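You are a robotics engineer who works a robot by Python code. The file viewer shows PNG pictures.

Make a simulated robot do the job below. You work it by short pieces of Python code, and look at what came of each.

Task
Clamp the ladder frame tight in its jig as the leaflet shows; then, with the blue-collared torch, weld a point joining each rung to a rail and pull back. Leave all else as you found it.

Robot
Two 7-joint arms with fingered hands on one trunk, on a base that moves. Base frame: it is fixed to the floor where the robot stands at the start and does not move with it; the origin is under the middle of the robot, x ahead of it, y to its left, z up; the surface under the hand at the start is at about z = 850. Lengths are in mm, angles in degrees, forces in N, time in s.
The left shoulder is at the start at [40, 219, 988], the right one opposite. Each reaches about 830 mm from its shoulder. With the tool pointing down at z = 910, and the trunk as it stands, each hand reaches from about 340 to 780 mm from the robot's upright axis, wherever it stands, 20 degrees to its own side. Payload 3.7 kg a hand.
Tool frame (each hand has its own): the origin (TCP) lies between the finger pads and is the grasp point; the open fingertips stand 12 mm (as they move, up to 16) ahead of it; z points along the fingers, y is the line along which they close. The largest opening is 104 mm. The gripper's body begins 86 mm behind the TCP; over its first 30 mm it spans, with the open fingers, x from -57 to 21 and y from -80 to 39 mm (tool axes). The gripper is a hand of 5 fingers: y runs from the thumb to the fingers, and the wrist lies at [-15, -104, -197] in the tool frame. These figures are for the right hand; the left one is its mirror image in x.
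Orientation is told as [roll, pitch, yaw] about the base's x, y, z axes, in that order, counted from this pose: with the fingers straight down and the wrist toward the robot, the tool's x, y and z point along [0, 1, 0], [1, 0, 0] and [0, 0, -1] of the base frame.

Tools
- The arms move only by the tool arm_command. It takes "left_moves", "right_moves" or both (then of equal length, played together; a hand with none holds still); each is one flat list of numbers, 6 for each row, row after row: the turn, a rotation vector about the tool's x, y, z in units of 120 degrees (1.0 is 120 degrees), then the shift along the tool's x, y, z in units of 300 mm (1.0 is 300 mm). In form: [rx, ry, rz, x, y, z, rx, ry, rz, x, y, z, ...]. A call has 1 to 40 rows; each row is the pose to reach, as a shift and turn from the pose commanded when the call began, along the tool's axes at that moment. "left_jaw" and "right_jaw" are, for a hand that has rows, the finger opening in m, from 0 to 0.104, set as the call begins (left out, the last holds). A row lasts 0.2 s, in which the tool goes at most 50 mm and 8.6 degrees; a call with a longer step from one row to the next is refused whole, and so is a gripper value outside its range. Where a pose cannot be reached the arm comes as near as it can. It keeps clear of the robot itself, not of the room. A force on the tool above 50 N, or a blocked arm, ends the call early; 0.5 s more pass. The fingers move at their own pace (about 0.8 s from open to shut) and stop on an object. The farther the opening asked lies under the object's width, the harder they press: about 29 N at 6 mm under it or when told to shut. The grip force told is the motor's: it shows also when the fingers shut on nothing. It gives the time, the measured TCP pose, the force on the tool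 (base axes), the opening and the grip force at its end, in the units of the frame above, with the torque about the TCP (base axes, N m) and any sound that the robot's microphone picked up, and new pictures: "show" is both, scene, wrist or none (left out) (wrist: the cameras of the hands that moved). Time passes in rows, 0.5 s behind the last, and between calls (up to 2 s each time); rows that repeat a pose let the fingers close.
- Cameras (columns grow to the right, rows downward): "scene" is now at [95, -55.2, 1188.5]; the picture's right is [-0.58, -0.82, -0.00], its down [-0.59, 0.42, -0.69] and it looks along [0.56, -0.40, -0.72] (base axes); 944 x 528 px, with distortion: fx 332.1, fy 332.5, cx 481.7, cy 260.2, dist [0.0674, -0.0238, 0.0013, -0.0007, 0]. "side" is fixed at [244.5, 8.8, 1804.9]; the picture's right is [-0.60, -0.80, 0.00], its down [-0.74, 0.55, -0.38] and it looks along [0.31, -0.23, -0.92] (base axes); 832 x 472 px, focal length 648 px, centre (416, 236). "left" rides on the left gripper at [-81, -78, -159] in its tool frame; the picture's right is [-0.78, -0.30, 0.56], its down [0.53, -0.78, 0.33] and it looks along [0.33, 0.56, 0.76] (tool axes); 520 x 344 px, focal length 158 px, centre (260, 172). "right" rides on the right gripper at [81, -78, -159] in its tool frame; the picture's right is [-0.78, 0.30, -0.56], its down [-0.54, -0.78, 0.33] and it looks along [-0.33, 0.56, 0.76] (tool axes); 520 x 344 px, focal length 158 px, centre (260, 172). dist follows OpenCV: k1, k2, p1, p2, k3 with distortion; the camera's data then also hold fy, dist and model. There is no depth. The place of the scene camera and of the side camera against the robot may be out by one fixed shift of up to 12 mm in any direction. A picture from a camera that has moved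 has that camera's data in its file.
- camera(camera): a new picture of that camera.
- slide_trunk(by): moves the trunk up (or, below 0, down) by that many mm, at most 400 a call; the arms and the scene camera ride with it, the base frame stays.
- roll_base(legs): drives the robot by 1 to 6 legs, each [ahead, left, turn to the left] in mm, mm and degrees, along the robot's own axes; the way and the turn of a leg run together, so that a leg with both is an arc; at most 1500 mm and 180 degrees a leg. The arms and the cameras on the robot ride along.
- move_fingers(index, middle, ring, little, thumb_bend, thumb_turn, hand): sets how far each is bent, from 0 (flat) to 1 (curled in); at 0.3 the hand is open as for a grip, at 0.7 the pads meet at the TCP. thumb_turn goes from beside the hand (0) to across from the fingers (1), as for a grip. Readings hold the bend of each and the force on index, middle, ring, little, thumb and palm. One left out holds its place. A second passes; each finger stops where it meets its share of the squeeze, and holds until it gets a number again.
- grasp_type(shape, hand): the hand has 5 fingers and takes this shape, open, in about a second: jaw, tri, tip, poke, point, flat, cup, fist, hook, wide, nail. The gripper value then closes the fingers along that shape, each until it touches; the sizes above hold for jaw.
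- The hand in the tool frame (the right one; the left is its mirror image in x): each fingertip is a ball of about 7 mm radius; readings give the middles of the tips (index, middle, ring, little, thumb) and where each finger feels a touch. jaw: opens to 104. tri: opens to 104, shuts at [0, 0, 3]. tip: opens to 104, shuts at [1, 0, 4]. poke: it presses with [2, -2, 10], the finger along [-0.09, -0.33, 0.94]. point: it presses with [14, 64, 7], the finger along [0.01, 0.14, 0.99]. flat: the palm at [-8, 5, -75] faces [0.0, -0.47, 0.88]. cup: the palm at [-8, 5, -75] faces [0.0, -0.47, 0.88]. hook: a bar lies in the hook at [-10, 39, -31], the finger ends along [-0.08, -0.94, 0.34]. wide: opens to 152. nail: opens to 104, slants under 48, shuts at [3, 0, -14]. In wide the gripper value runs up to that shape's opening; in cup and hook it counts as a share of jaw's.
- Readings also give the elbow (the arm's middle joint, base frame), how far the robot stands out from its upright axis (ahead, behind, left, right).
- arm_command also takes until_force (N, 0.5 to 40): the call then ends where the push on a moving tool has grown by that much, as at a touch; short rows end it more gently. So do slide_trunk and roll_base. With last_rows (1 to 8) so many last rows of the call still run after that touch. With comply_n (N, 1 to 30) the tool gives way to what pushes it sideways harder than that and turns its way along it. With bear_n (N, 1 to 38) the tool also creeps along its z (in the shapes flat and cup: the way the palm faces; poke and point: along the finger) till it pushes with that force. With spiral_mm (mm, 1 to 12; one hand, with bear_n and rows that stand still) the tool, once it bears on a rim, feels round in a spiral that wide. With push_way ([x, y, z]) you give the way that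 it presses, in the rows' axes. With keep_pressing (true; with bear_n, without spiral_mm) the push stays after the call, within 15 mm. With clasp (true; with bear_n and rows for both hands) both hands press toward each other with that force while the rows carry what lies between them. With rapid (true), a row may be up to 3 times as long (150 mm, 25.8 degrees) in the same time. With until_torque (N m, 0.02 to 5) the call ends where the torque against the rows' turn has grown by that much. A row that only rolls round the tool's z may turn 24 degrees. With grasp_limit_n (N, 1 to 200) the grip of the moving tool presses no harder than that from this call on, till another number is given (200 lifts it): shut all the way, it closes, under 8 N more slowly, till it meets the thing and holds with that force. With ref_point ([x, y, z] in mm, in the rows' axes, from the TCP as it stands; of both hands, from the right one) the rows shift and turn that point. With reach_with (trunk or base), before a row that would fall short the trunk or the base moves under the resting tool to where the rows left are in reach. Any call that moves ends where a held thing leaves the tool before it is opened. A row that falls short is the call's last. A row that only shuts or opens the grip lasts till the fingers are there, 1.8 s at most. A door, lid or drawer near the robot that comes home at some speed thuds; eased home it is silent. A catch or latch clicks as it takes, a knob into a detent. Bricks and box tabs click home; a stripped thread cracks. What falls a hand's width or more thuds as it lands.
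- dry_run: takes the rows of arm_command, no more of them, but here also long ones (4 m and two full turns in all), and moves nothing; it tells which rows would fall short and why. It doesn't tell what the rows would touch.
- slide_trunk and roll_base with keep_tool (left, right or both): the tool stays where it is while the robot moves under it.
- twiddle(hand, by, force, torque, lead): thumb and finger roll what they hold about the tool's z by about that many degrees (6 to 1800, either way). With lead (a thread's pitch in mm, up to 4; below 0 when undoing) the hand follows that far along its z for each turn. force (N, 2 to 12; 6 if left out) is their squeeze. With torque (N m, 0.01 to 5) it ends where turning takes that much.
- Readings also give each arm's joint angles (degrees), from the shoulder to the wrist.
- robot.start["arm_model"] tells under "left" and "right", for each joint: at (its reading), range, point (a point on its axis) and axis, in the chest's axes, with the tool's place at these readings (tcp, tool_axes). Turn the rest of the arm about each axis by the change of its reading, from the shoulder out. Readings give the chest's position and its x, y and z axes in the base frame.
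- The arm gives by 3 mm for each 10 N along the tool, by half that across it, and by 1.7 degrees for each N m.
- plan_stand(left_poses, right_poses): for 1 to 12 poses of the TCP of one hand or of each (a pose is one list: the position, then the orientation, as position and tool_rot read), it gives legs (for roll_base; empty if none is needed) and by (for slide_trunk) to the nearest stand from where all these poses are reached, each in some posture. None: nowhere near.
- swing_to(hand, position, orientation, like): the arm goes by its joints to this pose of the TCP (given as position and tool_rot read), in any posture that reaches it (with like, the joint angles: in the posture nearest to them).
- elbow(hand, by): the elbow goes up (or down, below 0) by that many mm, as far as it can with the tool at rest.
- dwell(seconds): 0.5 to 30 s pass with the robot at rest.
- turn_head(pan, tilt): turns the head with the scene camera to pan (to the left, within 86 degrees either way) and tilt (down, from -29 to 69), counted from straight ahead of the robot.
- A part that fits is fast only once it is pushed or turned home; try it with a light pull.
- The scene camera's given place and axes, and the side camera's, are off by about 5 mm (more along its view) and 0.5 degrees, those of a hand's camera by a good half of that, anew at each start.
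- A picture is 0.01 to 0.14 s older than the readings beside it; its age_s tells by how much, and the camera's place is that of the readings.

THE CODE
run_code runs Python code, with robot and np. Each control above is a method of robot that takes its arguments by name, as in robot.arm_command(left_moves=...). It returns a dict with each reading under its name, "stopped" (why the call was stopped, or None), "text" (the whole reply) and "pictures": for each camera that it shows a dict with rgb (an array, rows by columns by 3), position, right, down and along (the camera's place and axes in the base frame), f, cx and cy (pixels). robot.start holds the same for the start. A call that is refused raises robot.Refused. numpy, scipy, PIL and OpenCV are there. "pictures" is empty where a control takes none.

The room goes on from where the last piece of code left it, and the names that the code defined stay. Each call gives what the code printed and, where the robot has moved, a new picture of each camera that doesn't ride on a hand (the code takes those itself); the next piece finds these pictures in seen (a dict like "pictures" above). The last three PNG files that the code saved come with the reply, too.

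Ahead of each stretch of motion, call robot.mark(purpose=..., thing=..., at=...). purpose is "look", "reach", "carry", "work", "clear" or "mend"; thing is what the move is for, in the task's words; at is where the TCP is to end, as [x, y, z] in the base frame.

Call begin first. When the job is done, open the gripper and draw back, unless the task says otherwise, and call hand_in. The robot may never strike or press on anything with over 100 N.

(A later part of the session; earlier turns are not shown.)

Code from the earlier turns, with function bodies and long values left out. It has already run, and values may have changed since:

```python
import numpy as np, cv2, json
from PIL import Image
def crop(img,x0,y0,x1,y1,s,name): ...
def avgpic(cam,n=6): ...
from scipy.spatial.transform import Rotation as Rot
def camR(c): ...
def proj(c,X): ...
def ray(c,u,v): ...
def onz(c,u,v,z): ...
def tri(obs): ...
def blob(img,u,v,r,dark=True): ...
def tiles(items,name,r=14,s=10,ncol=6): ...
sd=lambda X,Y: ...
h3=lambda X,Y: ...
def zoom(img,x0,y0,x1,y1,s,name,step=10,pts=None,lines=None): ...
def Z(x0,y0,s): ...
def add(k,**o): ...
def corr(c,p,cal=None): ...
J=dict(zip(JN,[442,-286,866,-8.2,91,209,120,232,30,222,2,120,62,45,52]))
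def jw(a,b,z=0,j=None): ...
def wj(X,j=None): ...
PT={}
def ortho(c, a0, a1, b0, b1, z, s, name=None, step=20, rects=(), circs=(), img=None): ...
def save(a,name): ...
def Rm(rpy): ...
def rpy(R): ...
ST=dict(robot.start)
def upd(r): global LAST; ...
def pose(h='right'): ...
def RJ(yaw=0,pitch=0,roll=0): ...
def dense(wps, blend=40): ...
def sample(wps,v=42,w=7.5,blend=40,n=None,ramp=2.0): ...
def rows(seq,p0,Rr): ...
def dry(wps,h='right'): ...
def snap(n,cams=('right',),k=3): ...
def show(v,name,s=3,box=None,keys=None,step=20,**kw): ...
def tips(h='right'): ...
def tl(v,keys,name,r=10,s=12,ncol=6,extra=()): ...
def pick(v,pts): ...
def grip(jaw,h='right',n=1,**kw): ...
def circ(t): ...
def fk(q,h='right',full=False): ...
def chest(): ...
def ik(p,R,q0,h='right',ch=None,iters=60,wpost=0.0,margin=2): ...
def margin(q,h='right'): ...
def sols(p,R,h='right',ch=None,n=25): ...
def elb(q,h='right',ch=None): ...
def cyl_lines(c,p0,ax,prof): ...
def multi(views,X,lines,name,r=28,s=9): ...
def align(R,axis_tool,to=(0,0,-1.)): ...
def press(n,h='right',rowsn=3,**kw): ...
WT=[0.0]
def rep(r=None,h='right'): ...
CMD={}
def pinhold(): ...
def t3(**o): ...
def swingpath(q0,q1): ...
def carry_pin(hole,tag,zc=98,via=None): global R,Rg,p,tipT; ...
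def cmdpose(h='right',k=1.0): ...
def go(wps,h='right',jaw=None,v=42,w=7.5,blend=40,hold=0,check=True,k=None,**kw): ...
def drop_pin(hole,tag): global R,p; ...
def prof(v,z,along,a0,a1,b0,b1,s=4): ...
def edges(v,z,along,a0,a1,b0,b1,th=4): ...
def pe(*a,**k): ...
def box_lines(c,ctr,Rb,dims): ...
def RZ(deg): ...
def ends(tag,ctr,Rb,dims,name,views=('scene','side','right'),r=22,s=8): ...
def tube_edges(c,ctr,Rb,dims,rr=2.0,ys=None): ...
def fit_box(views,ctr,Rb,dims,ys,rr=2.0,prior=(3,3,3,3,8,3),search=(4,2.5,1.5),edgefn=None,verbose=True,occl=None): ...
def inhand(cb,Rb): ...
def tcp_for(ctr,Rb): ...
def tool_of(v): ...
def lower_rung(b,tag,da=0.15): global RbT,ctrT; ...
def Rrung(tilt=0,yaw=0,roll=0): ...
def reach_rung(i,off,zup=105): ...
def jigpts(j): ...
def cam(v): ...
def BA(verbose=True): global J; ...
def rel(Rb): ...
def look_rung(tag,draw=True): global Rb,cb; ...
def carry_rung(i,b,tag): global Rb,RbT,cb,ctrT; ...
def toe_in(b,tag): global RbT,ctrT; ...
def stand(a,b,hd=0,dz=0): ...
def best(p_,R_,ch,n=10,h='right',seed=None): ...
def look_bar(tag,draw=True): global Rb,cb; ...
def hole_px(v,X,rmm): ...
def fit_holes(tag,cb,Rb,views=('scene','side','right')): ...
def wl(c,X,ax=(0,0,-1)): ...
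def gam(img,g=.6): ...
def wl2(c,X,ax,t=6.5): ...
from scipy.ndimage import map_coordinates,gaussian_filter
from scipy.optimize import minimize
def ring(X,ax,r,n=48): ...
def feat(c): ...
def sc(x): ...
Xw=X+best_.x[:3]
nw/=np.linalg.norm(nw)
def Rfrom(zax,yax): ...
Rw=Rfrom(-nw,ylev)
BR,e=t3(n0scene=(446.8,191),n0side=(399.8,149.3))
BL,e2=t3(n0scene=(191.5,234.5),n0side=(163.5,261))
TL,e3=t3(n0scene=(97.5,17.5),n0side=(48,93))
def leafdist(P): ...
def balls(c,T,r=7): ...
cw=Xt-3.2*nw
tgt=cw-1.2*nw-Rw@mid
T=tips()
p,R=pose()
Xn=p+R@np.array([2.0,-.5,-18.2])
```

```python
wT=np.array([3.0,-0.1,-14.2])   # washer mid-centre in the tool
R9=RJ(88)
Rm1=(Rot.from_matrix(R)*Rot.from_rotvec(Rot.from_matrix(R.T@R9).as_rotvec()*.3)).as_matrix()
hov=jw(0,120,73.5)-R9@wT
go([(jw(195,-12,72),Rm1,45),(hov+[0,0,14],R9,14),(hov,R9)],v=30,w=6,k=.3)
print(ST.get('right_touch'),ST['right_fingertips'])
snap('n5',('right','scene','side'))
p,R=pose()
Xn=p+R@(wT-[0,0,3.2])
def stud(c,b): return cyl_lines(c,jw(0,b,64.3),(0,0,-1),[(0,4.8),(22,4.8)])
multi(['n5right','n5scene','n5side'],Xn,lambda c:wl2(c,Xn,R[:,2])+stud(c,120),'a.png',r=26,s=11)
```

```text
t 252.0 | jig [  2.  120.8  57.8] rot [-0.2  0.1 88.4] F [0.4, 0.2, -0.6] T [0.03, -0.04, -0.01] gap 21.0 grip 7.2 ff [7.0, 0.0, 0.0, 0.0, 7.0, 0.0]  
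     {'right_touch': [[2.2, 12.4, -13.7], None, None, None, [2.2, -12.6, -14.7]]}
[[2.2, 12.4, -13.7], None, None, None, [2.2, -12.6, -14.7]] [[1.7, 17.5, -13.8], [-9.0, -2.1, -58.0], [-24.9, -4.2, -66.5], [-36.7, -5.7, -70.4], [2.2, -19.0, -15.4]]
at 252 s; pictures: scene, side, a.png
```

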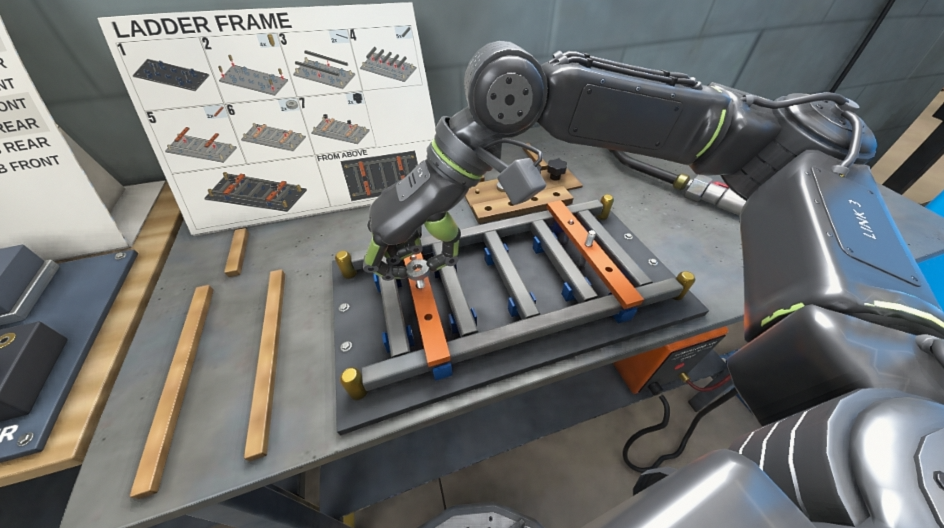

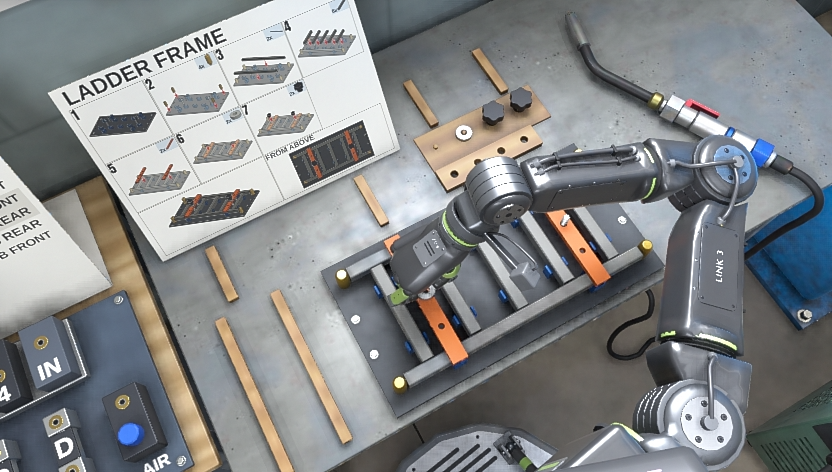

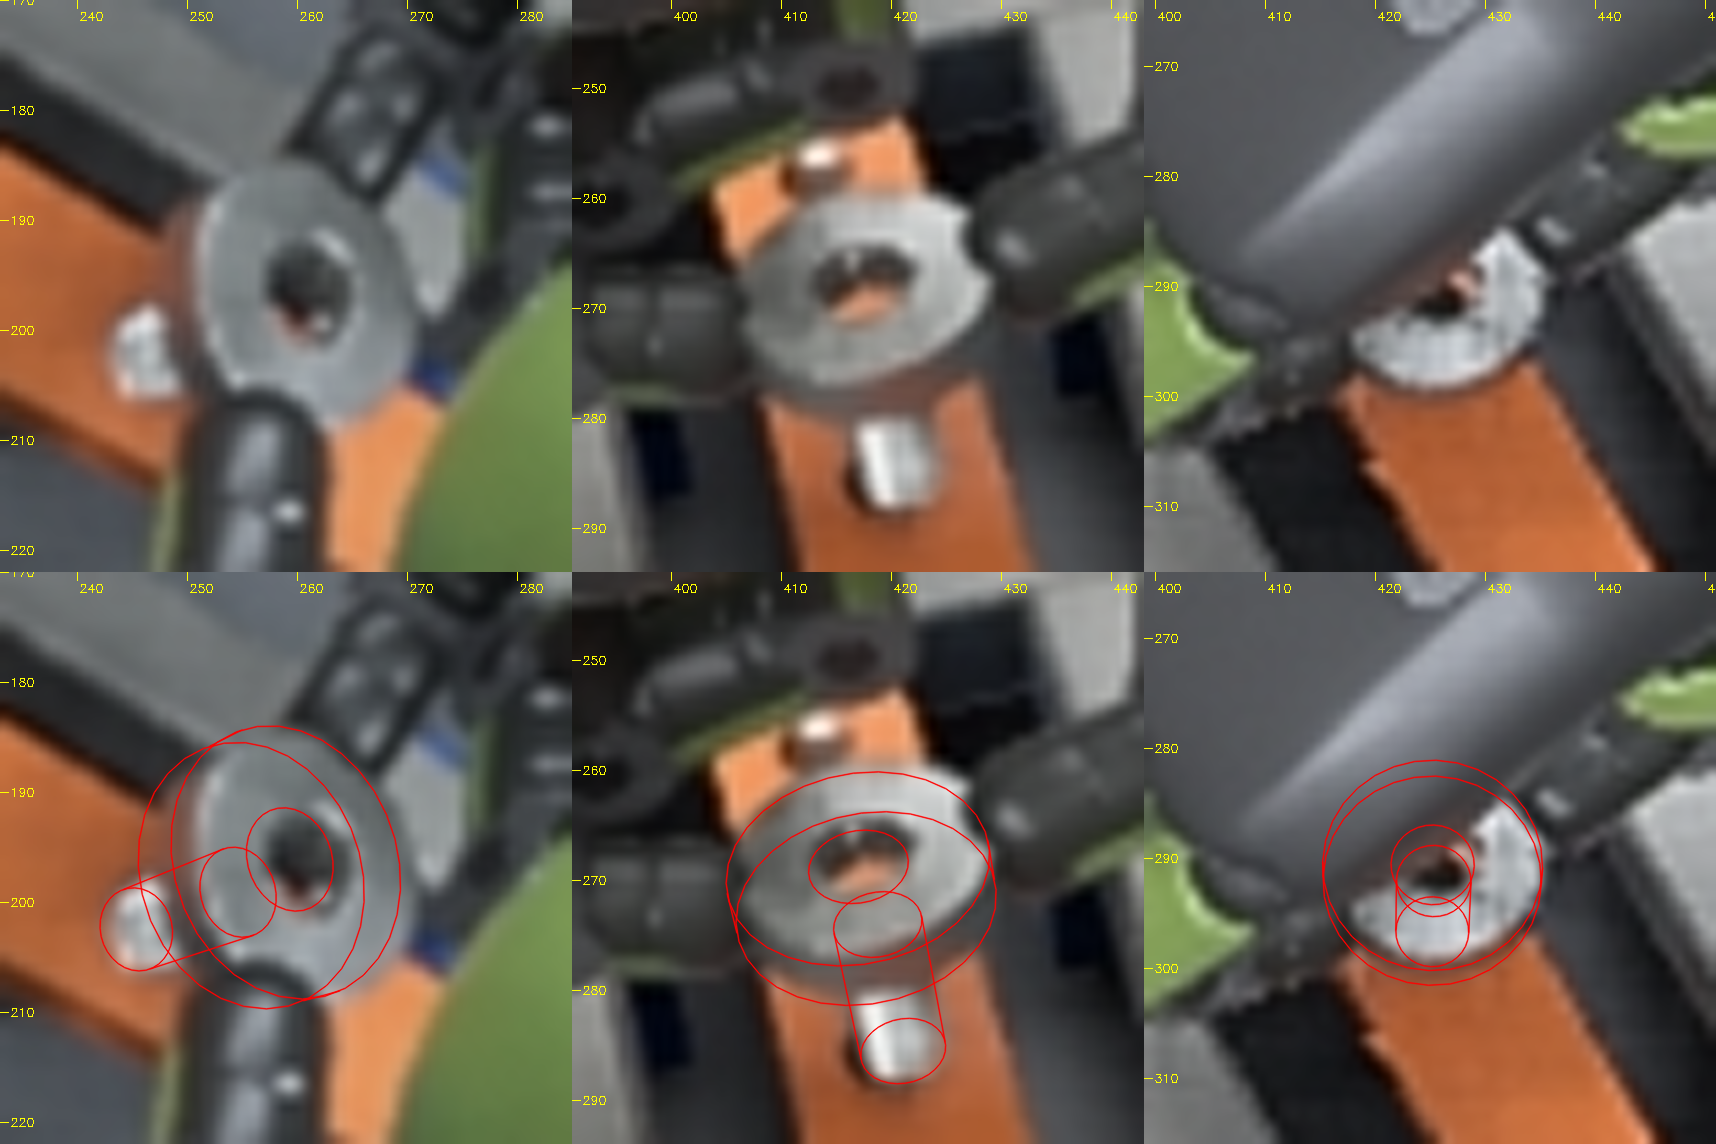

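```python
def fit_washer(views,X0,n0=(0,0),feats=None):
    cs=[cam(v) for v in views];Fs=[feat(c) for c in cs]
    def sc(x):
        ax=np.array([x[3],x[4],1]);s=0
        for c,F in zip(cs,Fs):
            for r,sg,w in((14,1,1),(5.3,-1,.6)):
                a=proj(c,ring(x[:3],ax,r-.8));b=proj(c,ring(x[:3],ax,r+.8))
                s+=w*sg*np.mean(np.clip(map_coordinates(F,[a[:,1]-.5,a[:,0]-.5],order=1)-map_coordinates(F,[b[:,1]-.5,b[:,0]-.5],order=1),-25,25))
        return -s
    s=minimize(lambda y:sc(np.r_[X0+y[:3],y[3:]/10]),[0,0,0,n0[0]*10,n0[1]*10],method='Nelder-Mead',options=dict(initial_simplex=np.vstack([np.zeros(5),np.eye(5)*.7])+[0,0,0,n0[0]*10,n0[1]*10]))
    X=X0+s.x[:3];n=np.r_[s.x[3:]/10,1];n/=np.linalg.norm(n);print('fit',wj(X).round(2),'n',(wj(X+n)-wj(X)).round(3),round(s.fun,1));return X,n
X,e=t3(n5right=(261.1,196.1),n5scene=(417.6,267.8),n5side=(425.7,289.7));print(wj(X),e)
X2,e=t3(n5scene=(417.6,267.8),n5side=(425.7,289.7));print(wj(X2),e)
Xa,na=fit_washer(['n5right','n5scene','n5side'],X)
Xb,nb=fit_washer(['n5scene','n5side'],X2)
print('stud base by scene',wj(onz(cam('n5scene'),420.5,285.2,J['z']+42.3)),'by hand',wj(onz(cam('n5right'),246.3,202.6,J['z']+42.3)))
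multi(['n5right','n5scene','n5side'],Xa,lambda c:wl2(c,Xa,-na)+stud(c,120),'a.png',r=22,s=13)
```

```text
[ -0.86 120.17  77.42] [array([-0.6,  0.2]), array([-0.3, -0.5]), array([-0.1,  0.1])]
[ -0.42 119.86  75.99] [array([ 0.1, -0. ]), array([-0.1,  0.1])]
fit [  0.09 120.43  76.34] n [-0.02  0.15  0.99] -74.8
fit [ -1.31 120.23  76.77] n [0.02 0.06 1.  ] -48.8
stud base by scene [  0.77 120.63  42.3 ] by hand [  1.2 120.4  42.3]
at 252 s; pictures: a.png
```

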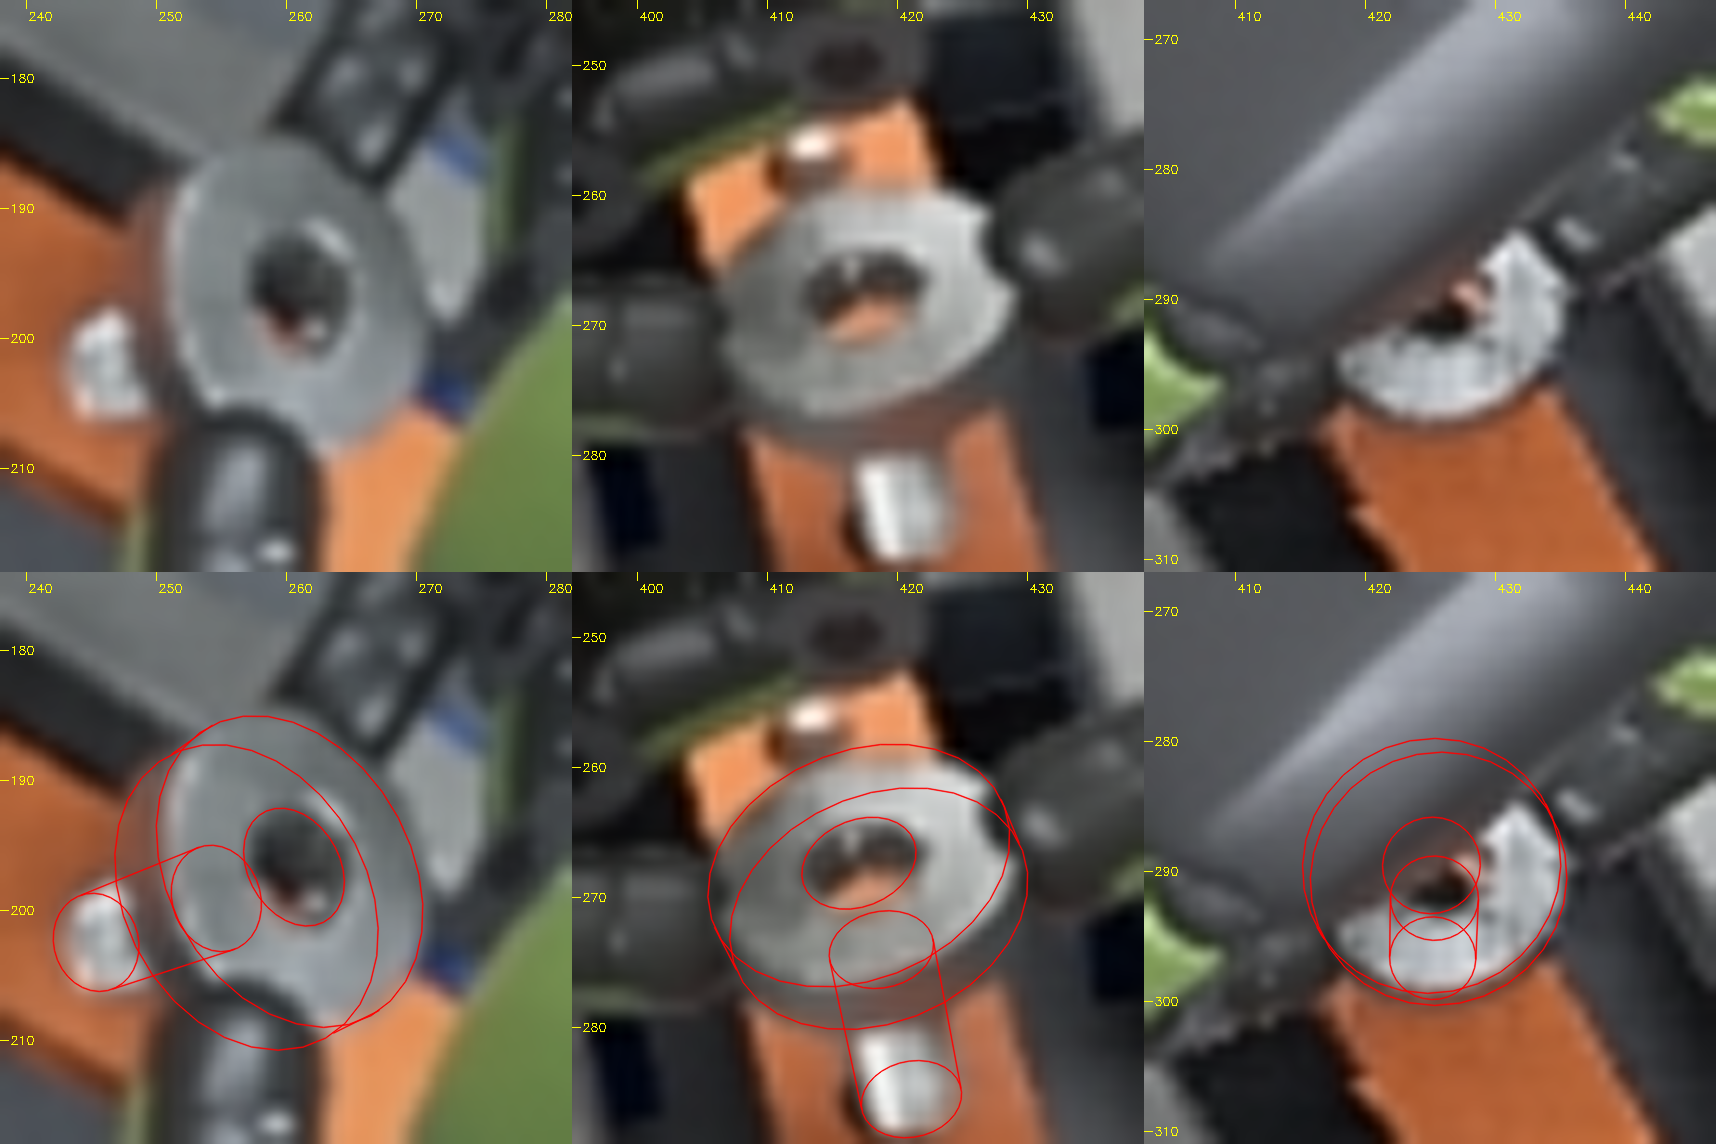

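```python
p0,R0=cmdpose(k=1)
n_=jw(0,.055,1)-jw(0,0,0);n_/=np.linalg.norm(n_)
Rn=align(R0,R0.T@(-n_))
cm=jw(-0.4,119.8,73.1)
wTc=R0.T@(cm-p0)
def wt(z): return jw(.4,120.3,z)-Rn@wTc
go([(wt(70),Rn,2),(wt(44.6),Rn)],v=4.5,until_force=2.0,k=1)
print(ST.get('right_touch'))
snap('n6',('right','scene','side'))
p,R=pose();Xn=p+R@(wTc-[0,0,3.2]);print(wj(Xn))
multi(['n6right','n6scene','n6side'],Xn,lambda c:wl2(c,jw(0,120,48.8),(0,0,-1))+stud(c,120),'a.png',r=26,s=11)
```

```text
t 255.4 | jig [  3.6 119.9  53. ] rot [ 0.2 -3.1  8.3] F [-0.1, -0.1, -0.4] T [-0.04, 0.01, -0.01] gap 20.8 grip 7.1 ff [6.4, 0.1, 0.0, 0.0, 6.6, 0.0] | stop stopped in row 14 (right hand): the force on the tool changed by as much as was asked; the commanded pose now lies on the row's line, as far along as the tool got
     {'right_touch': [[1.3, 12.8, -14.0], None, None, None, [2.8, -13.0, -15.3]]}
[[1.3, 12.8, -14.0], None, None, None, [2.8, -13.0, -15.3]]
[  0.16 118.7   71.33]
at 255 s; pictures: scene, side, a.png
```

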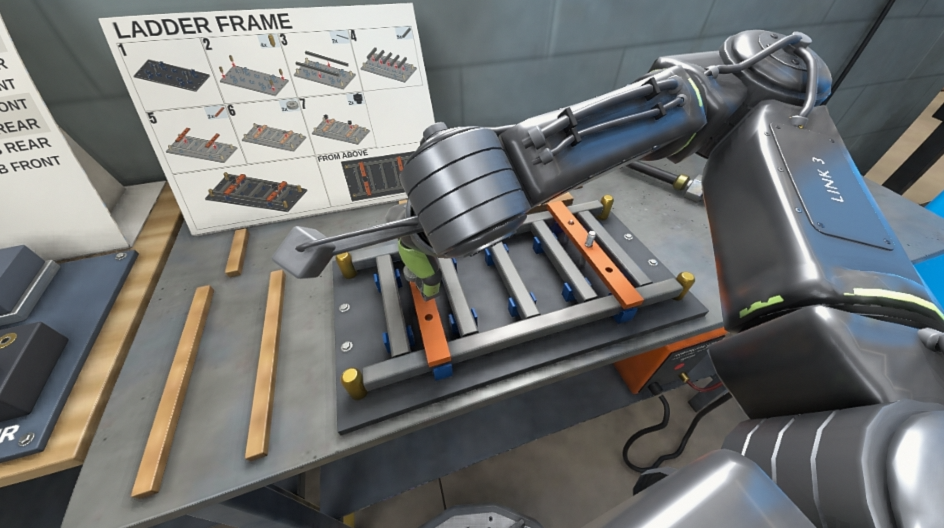

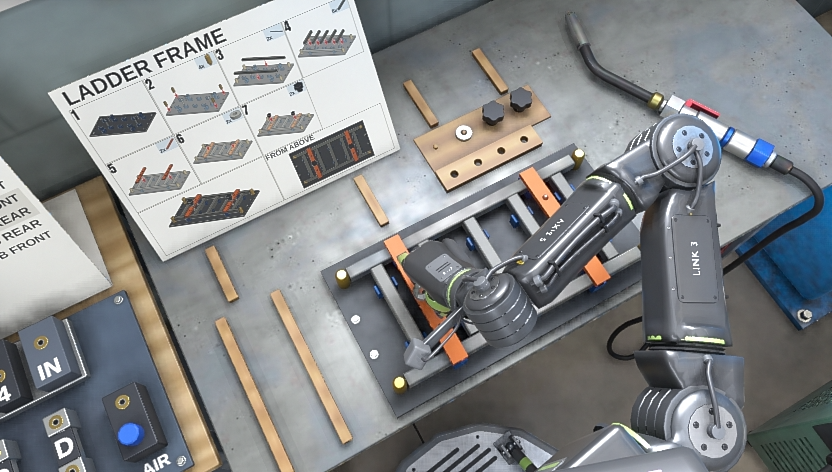

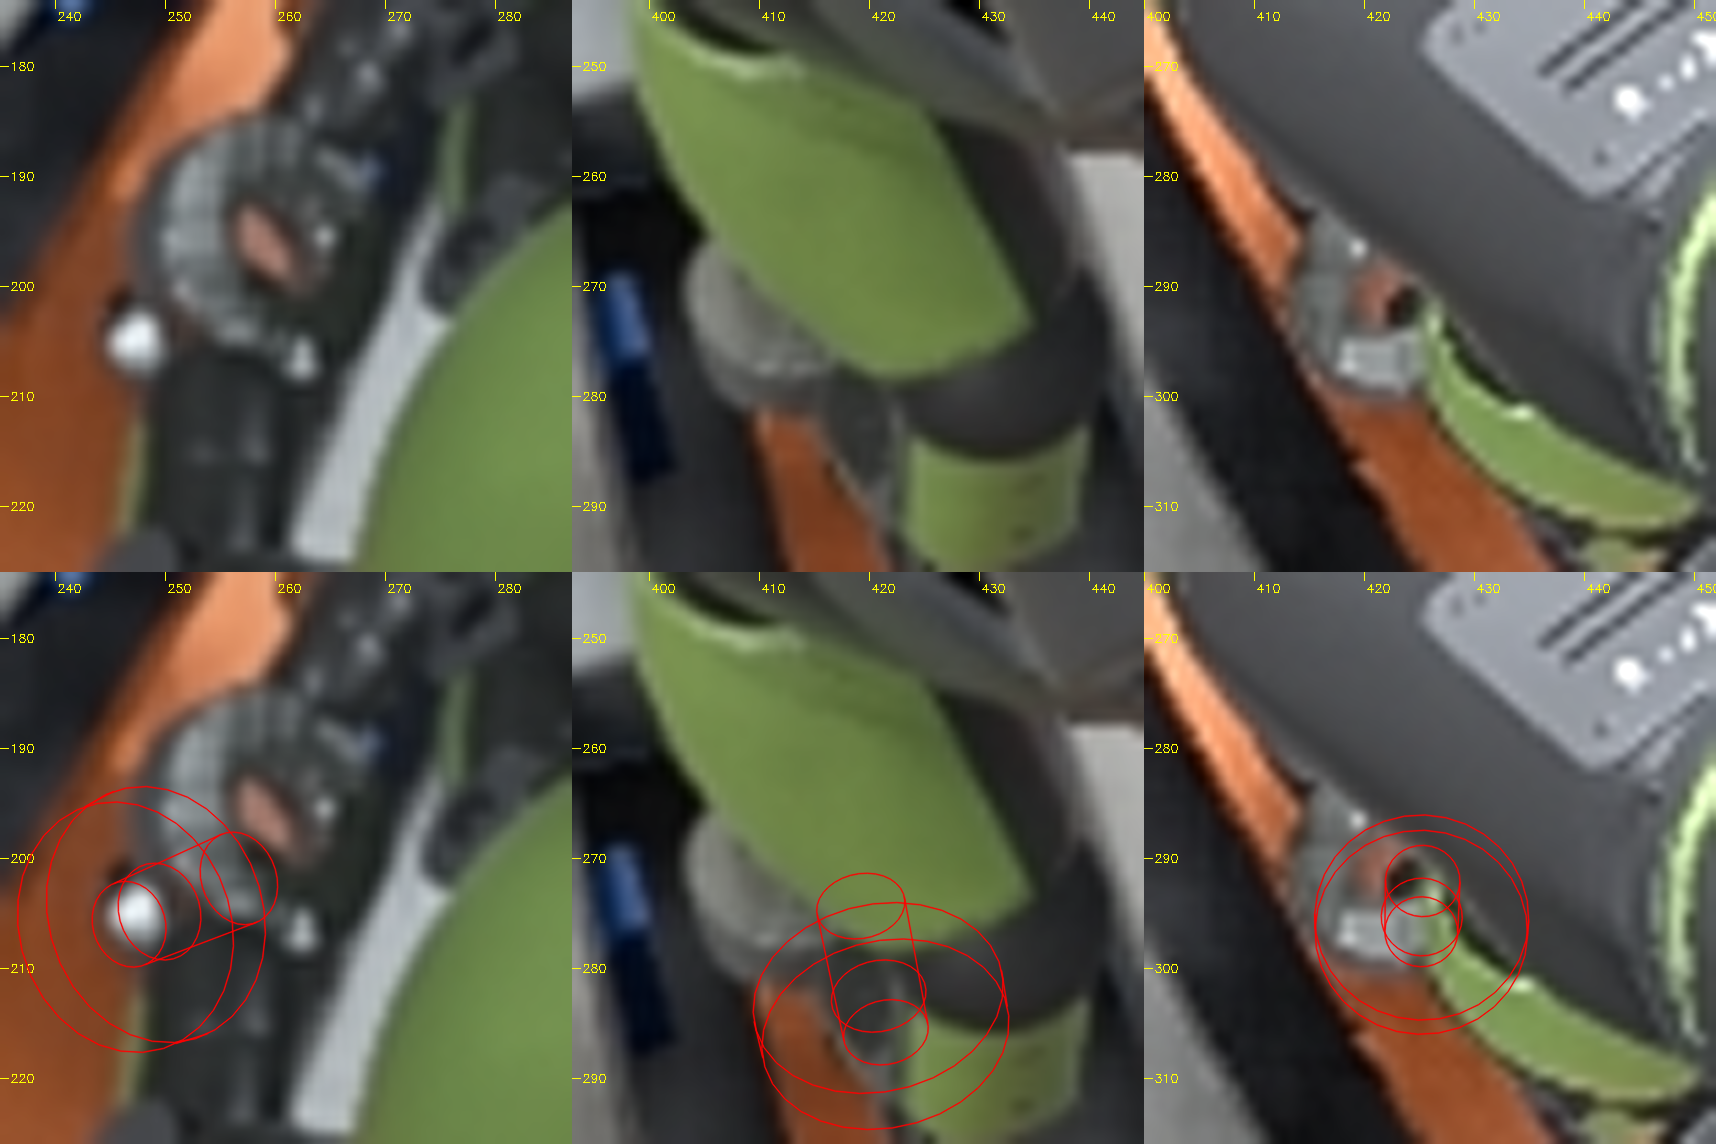

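```python
import types
R0=np.array([[0,1,0],[1,0,0],[0,0,-1.]])
used={}
for n,f in list(globals().items()):
    if isinstance(f,types.FunctionType) and f.__globals__ is globals():
        def names(co):
            s=set(co.co_names)
            for k in co.co_consts:
                if isinstance(k,types.CodeType): s|=names(k)
            return s
        for g in names(f.__code__):
            if g in globals() and not isinstance(globals()[g],(types.FunctionType,types.ModuleType,type)): used.setdefault(g,[]).append(n)
for g,v in used.items(): print(g,type(globals()[g]).__name__,v)
CMD['right']=None
rep();print(ST['right_joint angles'])
```

```text
robot Robot ['avgpic', 'dry', 'rep', 'go', 'grip', 'press', 'carry_pin', 'reach_rung', 'carry_rung']
T ndarray ['proj', 'ray', 'corr', 'BA', 'rpy', 'rows', 'tips', 'fk', 'chest', 'ik', 'cmdpose', 'pinhold', 'carry_pin', 'tube_edges', 'fit_box', 'inhand', 'tcp_for', 'tool_of', 'carry_rung', 'Rrung', 'rel']
Fs list ['sc']
cs list ['sc']
F dict ['add', 'BA', 'pick']
CAL dict ['corr', 'BA', 'cam']
J dict ['jw', 'wj', 'BA', 'ortho', 'RJ', 'rep', 'RZ']
KNOWN dict ['BA']
VC dict ['BA', 'cam']
SIG dict ['BA']
JN list ['BA']
PT dict ['BA', 'show', 'tl']
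VIEW dict ['BA', 'snap', 'cam', 'fit_box', 'tool_of']
EXTRA list ['BA']
R0 ndarray ['Rm', 'rpy']
LAST dict ['upd', 'rep', 'pinhold', 'carry_pin']
ST dict ['upd', 'pose', 'rep', 'tips', 'chest', 'cmdpose', 'carry_pin']
CMD dict ['go', 'cmdpose']
TL ndarray ['tl', 'pick', 'leafdist']
AM dict ['fk', 'ik', 'margin', 'sols']
rng Generator ['sols', 'best']
WT list ['cmdpose', 'carry_pin', 'reach_rung', 'carry_rung']
cp ndarray ['swingpath']
cR ndarray ['swingpath']
qB ndarray ['best']
R ndarray ['carry_pin', 'drop_pin']
HOLE dict ['carry_pin', 'drop_pin']
Rg ndarray ['carry_pin']
p ndarray ['carry_pin', 'drop_pin']
tipT ndarray ['carry_pin', 'drop_pin']
PINPROF list ['drop_pin']
RbT ndarray ['tcp_for', 'carry_rung', 'look_rung', 'lower_rung', 'toe_in', 'look_bar']
ctrT ndarray ['tcp_for', 'carry_rung', 'look_rung', 'lower_rung', 'toe_in', 'look_bar']
RUNG list ['reach_rung', 'carry_rung']
cb ndarray ['look_rung', 'lower_rung', 'toe_in', 'look_bar']
Rb ndarray ['look_rung', 'lower_rung', 'toe_in', 'look_bar']
RD tuple ['look_rung', 'toe_in']
BD tuple ['look_bar']
BR ndarray ['leafdist']
BL ndarray ['leafdist']
Rn ndarray ['wt']
wTc ndarray ['wt']
t 255.4 | jig [  3.6 119.9  53. ] rot [ 0.2 -3.1  8.3] F [-0.1, -0.1, -0.4] T [-0.04, 0.01, -0.01] gap 20.8 grip 7.1 ff [6.4, 0.1, 0.0, 0.0, 6.6, 0.0] | stop stopped in row 14 (right hand): the force on the tool changed by as much as was asked; the commanded pose now lies on the row's line, as far along as the tool got
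     {'right_touch': [[1.3, 12.8, -14.0], None, None, None, [2.8, -13.0, -15.3]]}
[104.7, 40.8, -87.4, 138.7, 66.7, -94.7, 96.5]
at 255 s; pictures: none, as the robot has not moved
```

```python
LFc=(BR.copy(),BL.copy(),TL.copy());TL={}
def leafdist(P):
    u=LFc[1]-LFc[0];v=LFc[2]-LFc[1];S=np.array([LFc[0]+u*s+v*t for s in np.linspace(0,1,90) for t in np.linspace(0,1,60)])
    return min(np.linalg.norm(S-p,axis=1).min() for p in P)
snap('n7',('right','scene','side'),k=5)
p,R=pose()
print('by kinematics',wj(p+R@np.array([2.1,-.1,-17.8])))
X,e=t3(n7right=(260,196.3),n7side=(422.8,290.8));print(wj(X),e)
Xa,na=fit_washer(['n7right','n7scene','n7side'],X)
print(R.T@(Xa-p))
multi(['n7right','n7scene','n7side'],X,lambda c:wl2(c,X,R[:,2])+stud(c,120),'a.png',r=22,s=13)
```

```text
by kinematics [  2.23 121.8   70.76]
[  0.28 124.38  76.24] [array([0.1, 0.3]), array([-0.2, -0. ])]
fit [  2.63 124.44  71.26] n [ 0.21 -0.13  0.97] -39.2
[  4.66   0.7  -18.25]
at 255 s; pictures: a.png
```

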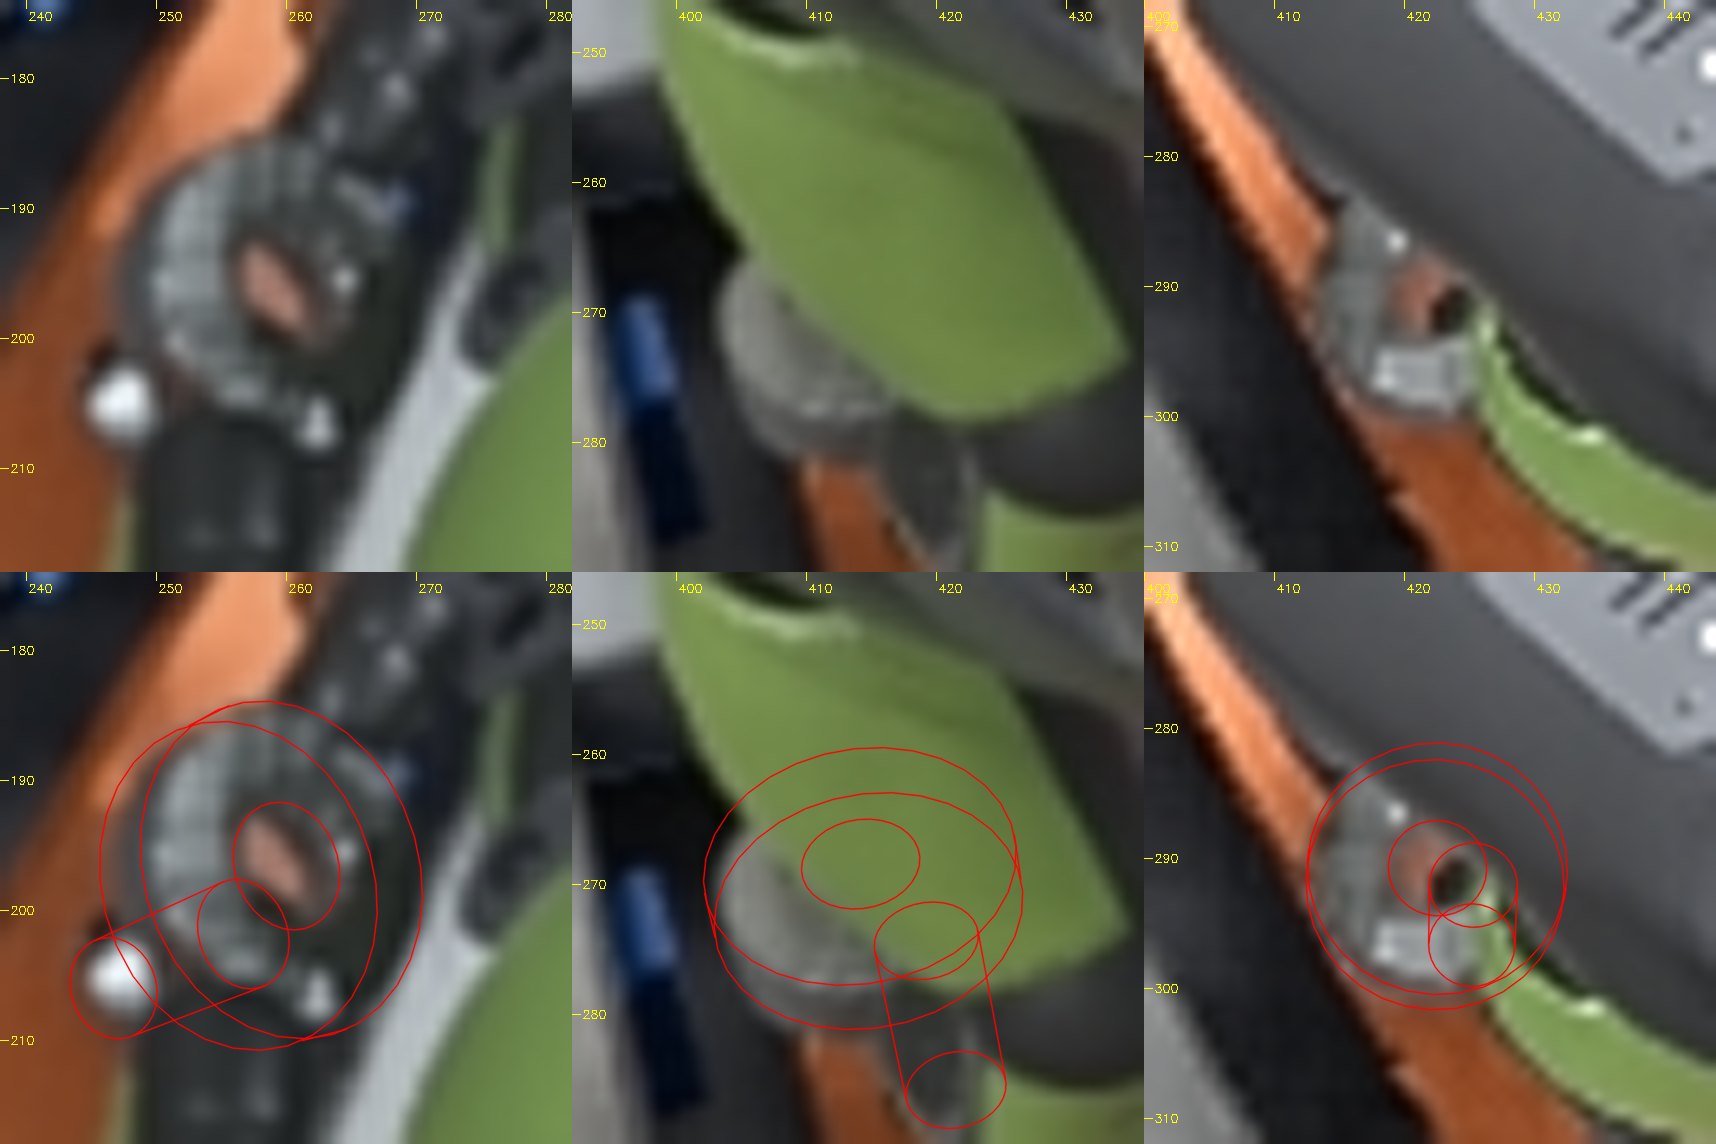

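```python
Xs=onz(cam('n7side'),422.7,290.7,J['z']+71);print(wj(Xs))
p,R=pose()
cm=jw(1.9,123.7,67.9)
dv=jw(0.4,120.3,0)-jw(1.9,123.7,0)
go([(p+dv*.5+[0,0,2],R,1),(p+dv+[0,0,1],R,1),(p+dv+[0,0,-21],R)],v=3.5,until_force=2.0,k=1)
print(ST.get('right_touch'))
snap('n8',('right','scene','side'))
p,R=pose();Xn=p+R@np.array([2.1,-.1,-17.8]);print(wj(Xn))
multi(['n8right','n8scene','n8side'],Xn,lambda c:wl2(c,jw(0,120,wj(Xn)[2]),(0,0,-1))+stud(c,120),'a.png',r=26,s=11)
```

```text
[  1.75 123.34  71.  ]
t 258.0 | jig [  2.8 116.3  35.9] rot [ 0.2 -3.1  8.3] F [-0.2, -0.5, -0.2] T [0.0, -0.01, -0.04] gap 21.0 grip 7.0 ff [7.3, 0.0, 0.0, 0.1, 7.2, 0.0] | stop stopped in row 10 (right hand): the force on the tool changed by as much as was asked; the commanded pose now lies on the row's line, as far along as the tool got
     {'right_touch': [[2.0, 13.2, -14.1], None, None, None, [2.9, -12.7, -14.6]]}
[[2.0, 13.2, -14.1], None, None, None, [2.9, -12.7, -14.6]]
[  1.45 118.15  53.66]
at 258 s; pictures: scene, side, a.png
```

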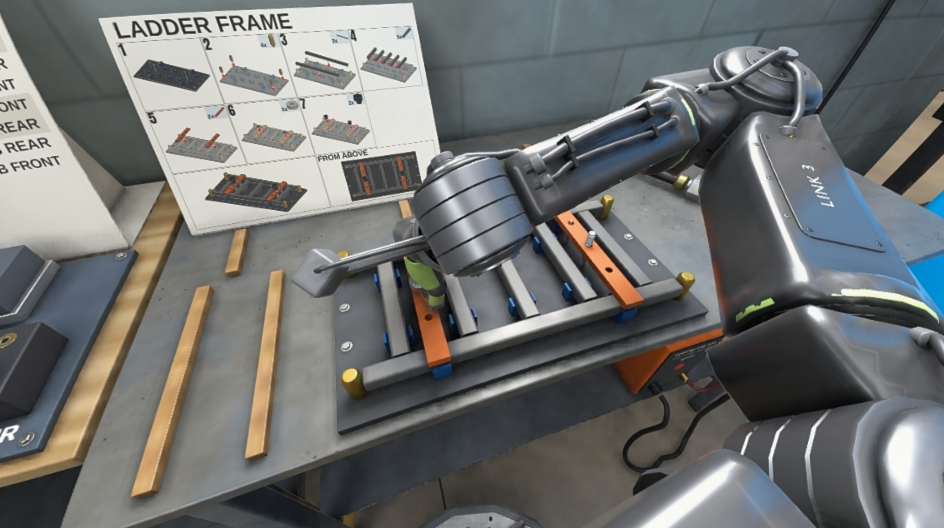

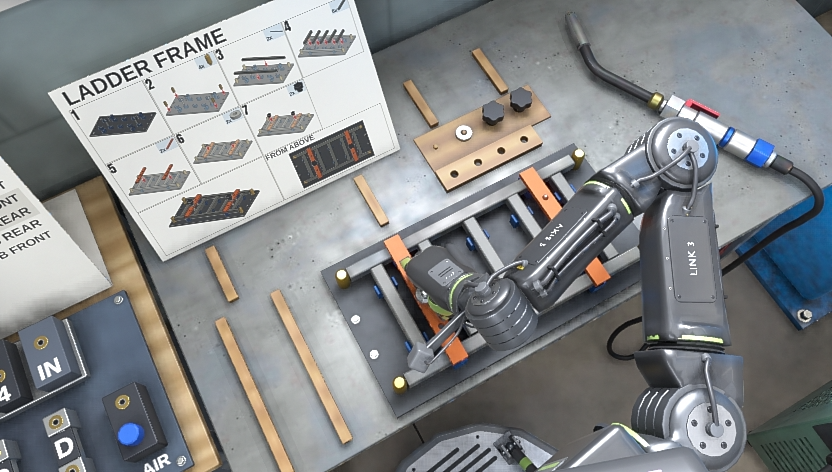

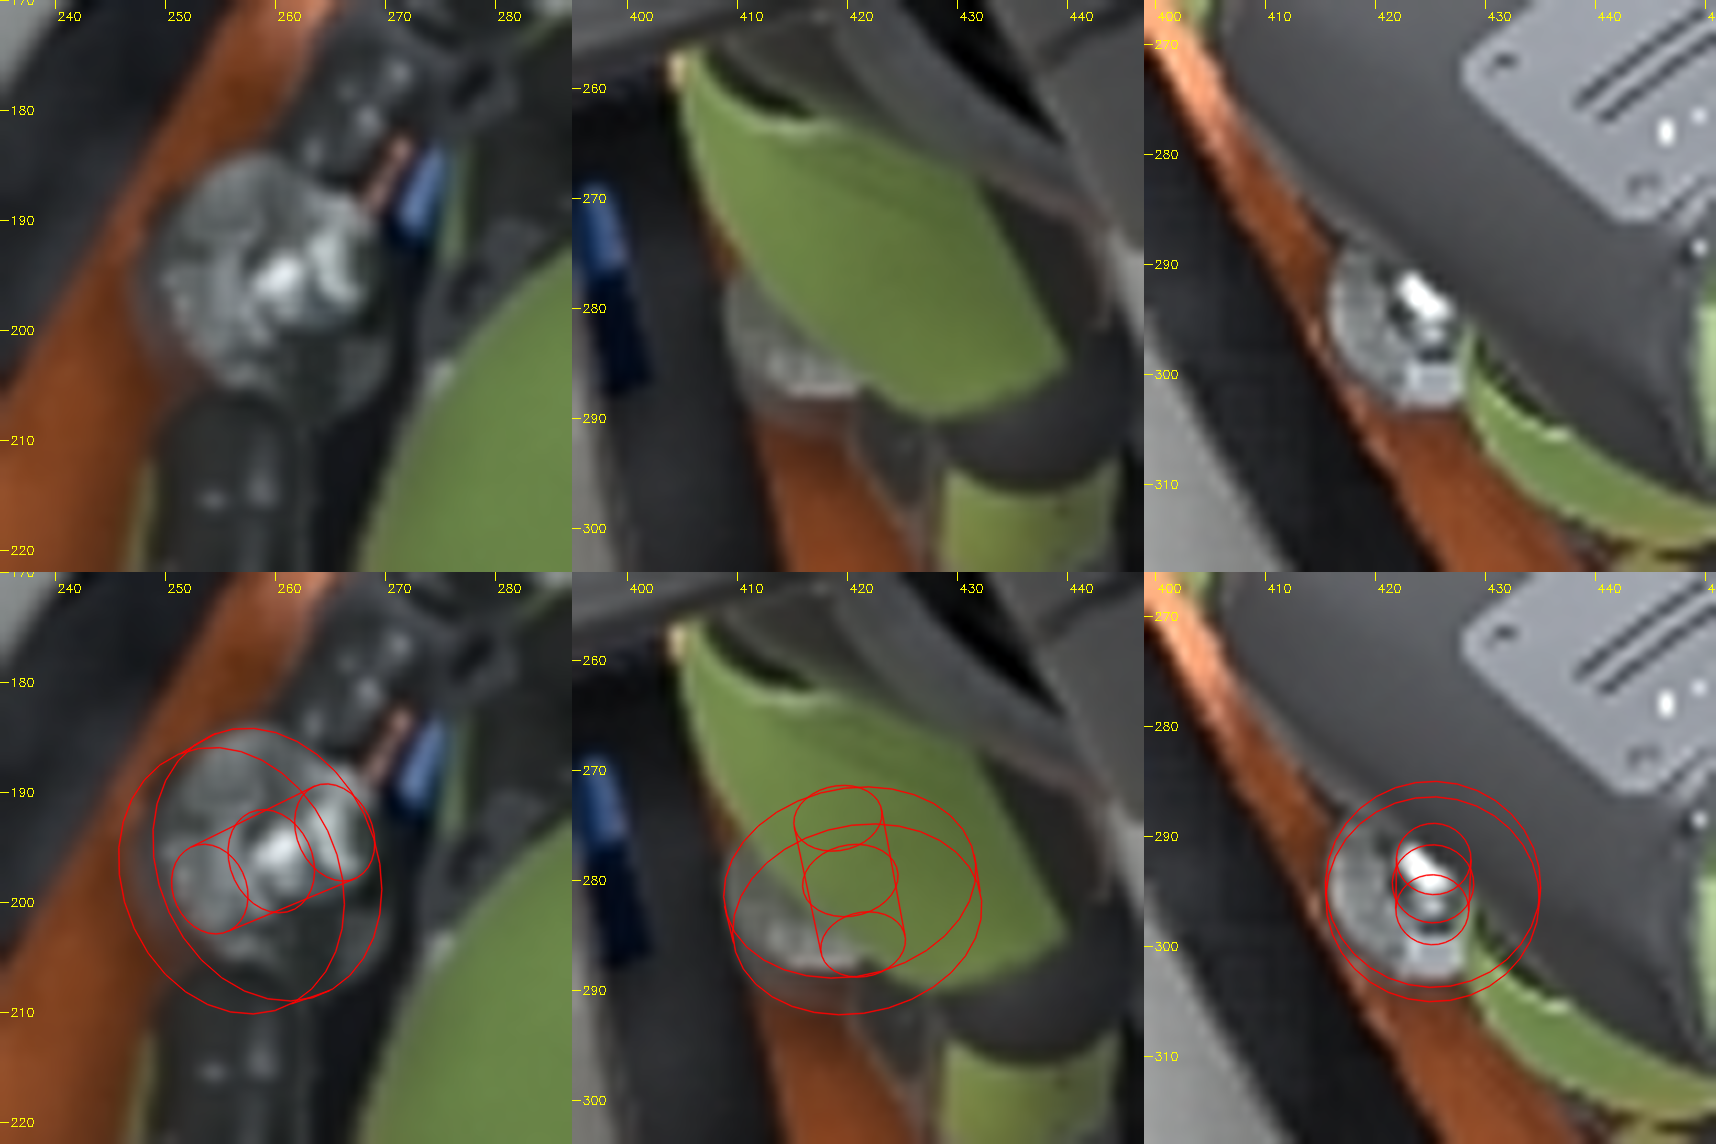

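```python
print(wj(PT['kNL']),wj(PT['kFL']),wj(PT['tFL']))
pp=jw(2,120.8,57.8)+[0,0,1];RR=RJ(88.4,.1,-.2)
c=cam('n5scene')
L=[proj(c,[pp+RR@np.array([1,y,z]) for z in(0,-60)]) for y in range(-70,71,10)]+[proj(c,[pp+RR@np.array([1,y,z]) for y in(-70,0,70)]) for z in range(0,-61,-10)]
a_=zoom(gam(c['rgb'],.7),350,195,480,300,8,None,lines=L);b_=zoom(gam(c['rgb'],.7),350,195,480,300,8,None)
save(np.hstack([a_,b_]),'a.png')
```

```text
[149.98  -4.93   1.17] [189.58  -5.73   1.46] [264.31  -5.7   -6.64]
at 258 s; pictures: none, as the robot has not moved
```

```python
Image.fromarray(a_).save('p1.png');Image.fromarray(b_).save('p2.png')
```

```text
at 258 s; pictures: p1.png, p2.png
```

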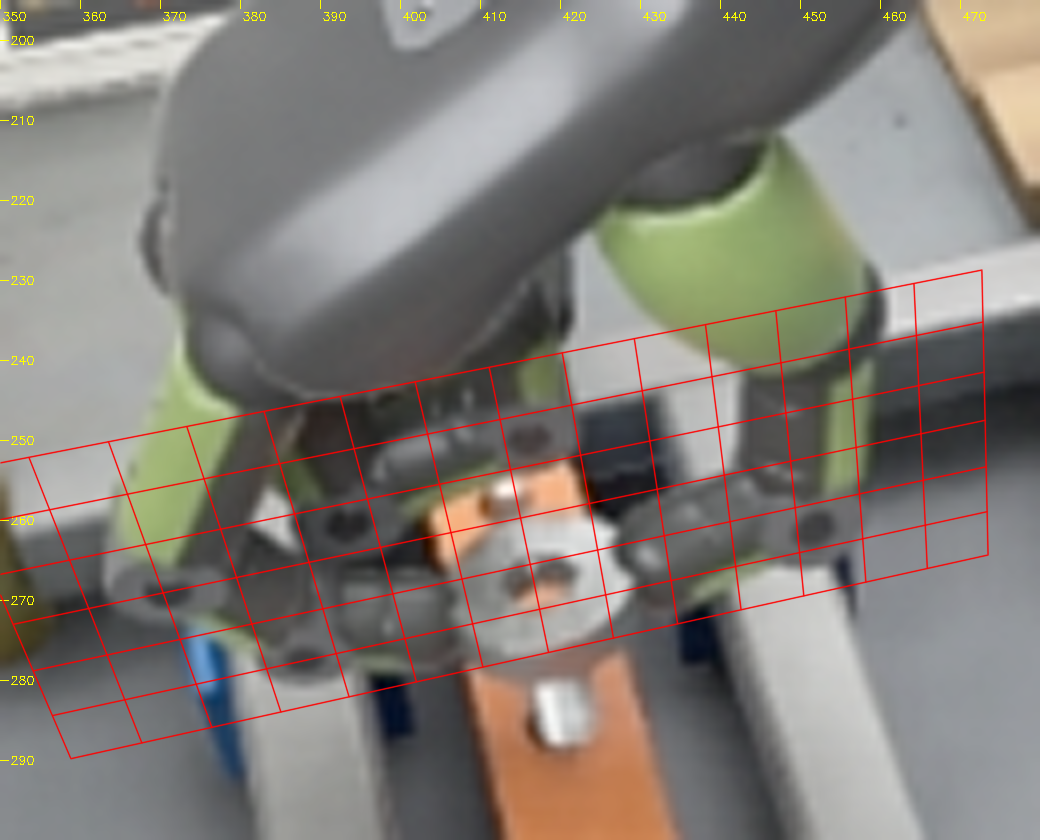

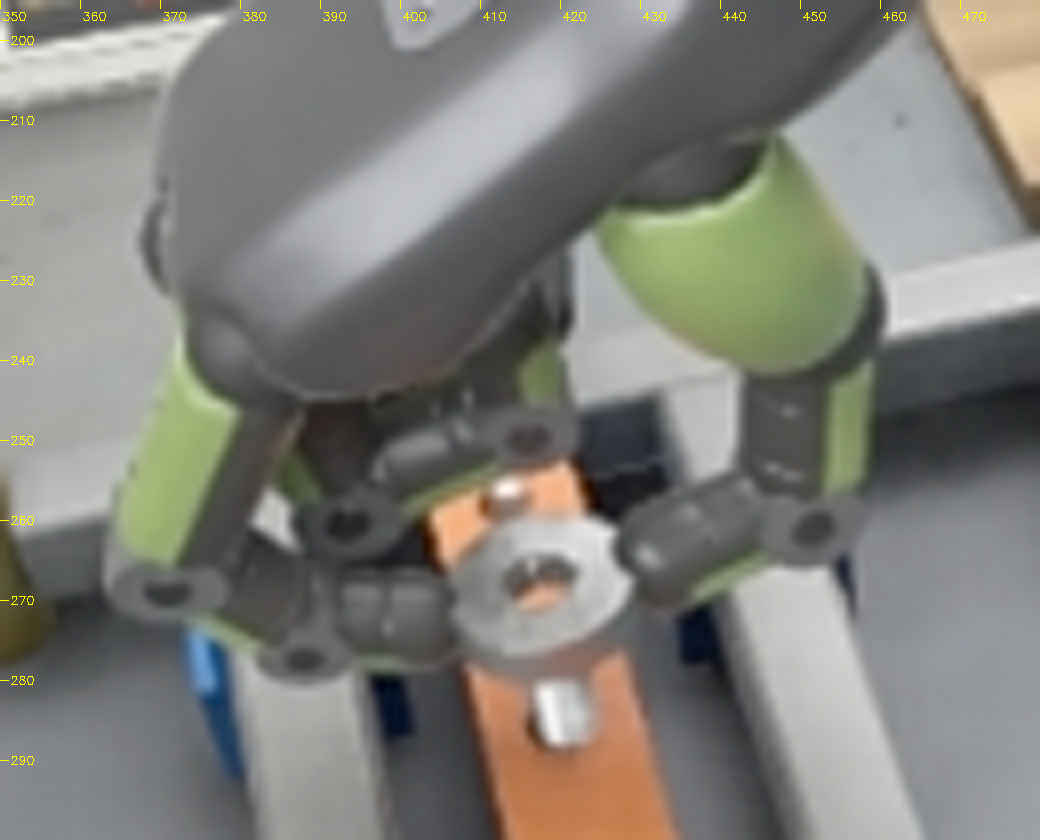

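```python
robot.mark(purpose='clear',thing='washer 1',at=[float(x) for x in jw(8,116,75)])
WT[0]=0
grip(38,n=1)
R35=RJ(35,.8)
mid=np.array([1.8,-0.4,-13.8])
w2=jw(230.6,-84.1,1.5)
robot.mark(purpose='reach',thing='washer 2',at=[float(x) for x in w2-R35@mid])
p,R=pose();CMD['right']=None
go([(p+[0,0,42],R,20),(w2-R35@mid+[0,0,72]+(jw(-25,20,0)-jw(0,0,0)),R35,35),(w2-R35@mid+[0,0,16],R35)],v=36,k=.3)
print(ST['right_fingertips'])
snap('m0',('right','scene','side'))
T_=tips()
multi(['m0right','m0scene','m0side'],PT['W2'],lambda c:wl2(c,PT['W2'],(0,0,-1))+balls(c,T_[[0,4]]),'a.png',r=30,s=10)
multi(['m0scene','m0side'],jw(0,120,48),lambda c:wl2(c,jw(0,120,48.8),(0,0,-1))+stud(c,120),'b.png',r=24,s=10)
```

```text
t 259.3 | jig [  1.6 117.2  35.1] rot [ 0.2 -2.9  8.3] F [0.7, 0.2, 2.5] T [0.03, 0.04, 0.0] gap 41.3 grip 0.1 ff [0.0, 0.1, 0.0, 0.0, 2.2, 0.1]  
     {'right_mean force': [0.11, -0.08, 1.08], 'right_touch': [None, None, None, None, [-2.2, -27.8, -7.0]]}
   tips [[2.3, 26.1, -14.1], [-8.4, -4.2, -49.1], [-24.9, -6.3, -57.3], [-35.8, -8.2, -64.7], [0.7, -29.9, -15.5]]
t 262.3 | jig [231.5 -89.    3.3] rot [ 0.   0.6 34.6] F [0.5, 0.6, -0.1] T [0.01, 0.01, -0.03] gap 38.4 grip 0.0 ff [0.0, 0.0, 0.1, 0.0, 0.1, 0.1]  
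[[2.3, 26.1, -14.1], [-8.4, -4.2, -49.1], [-24.3, -7.0, -55.6], [-35.8, -8.1, -62.0], [1.5, -26.9, -14.9]]
at 262 s; pictures: scene, side, a.png, b.png
```

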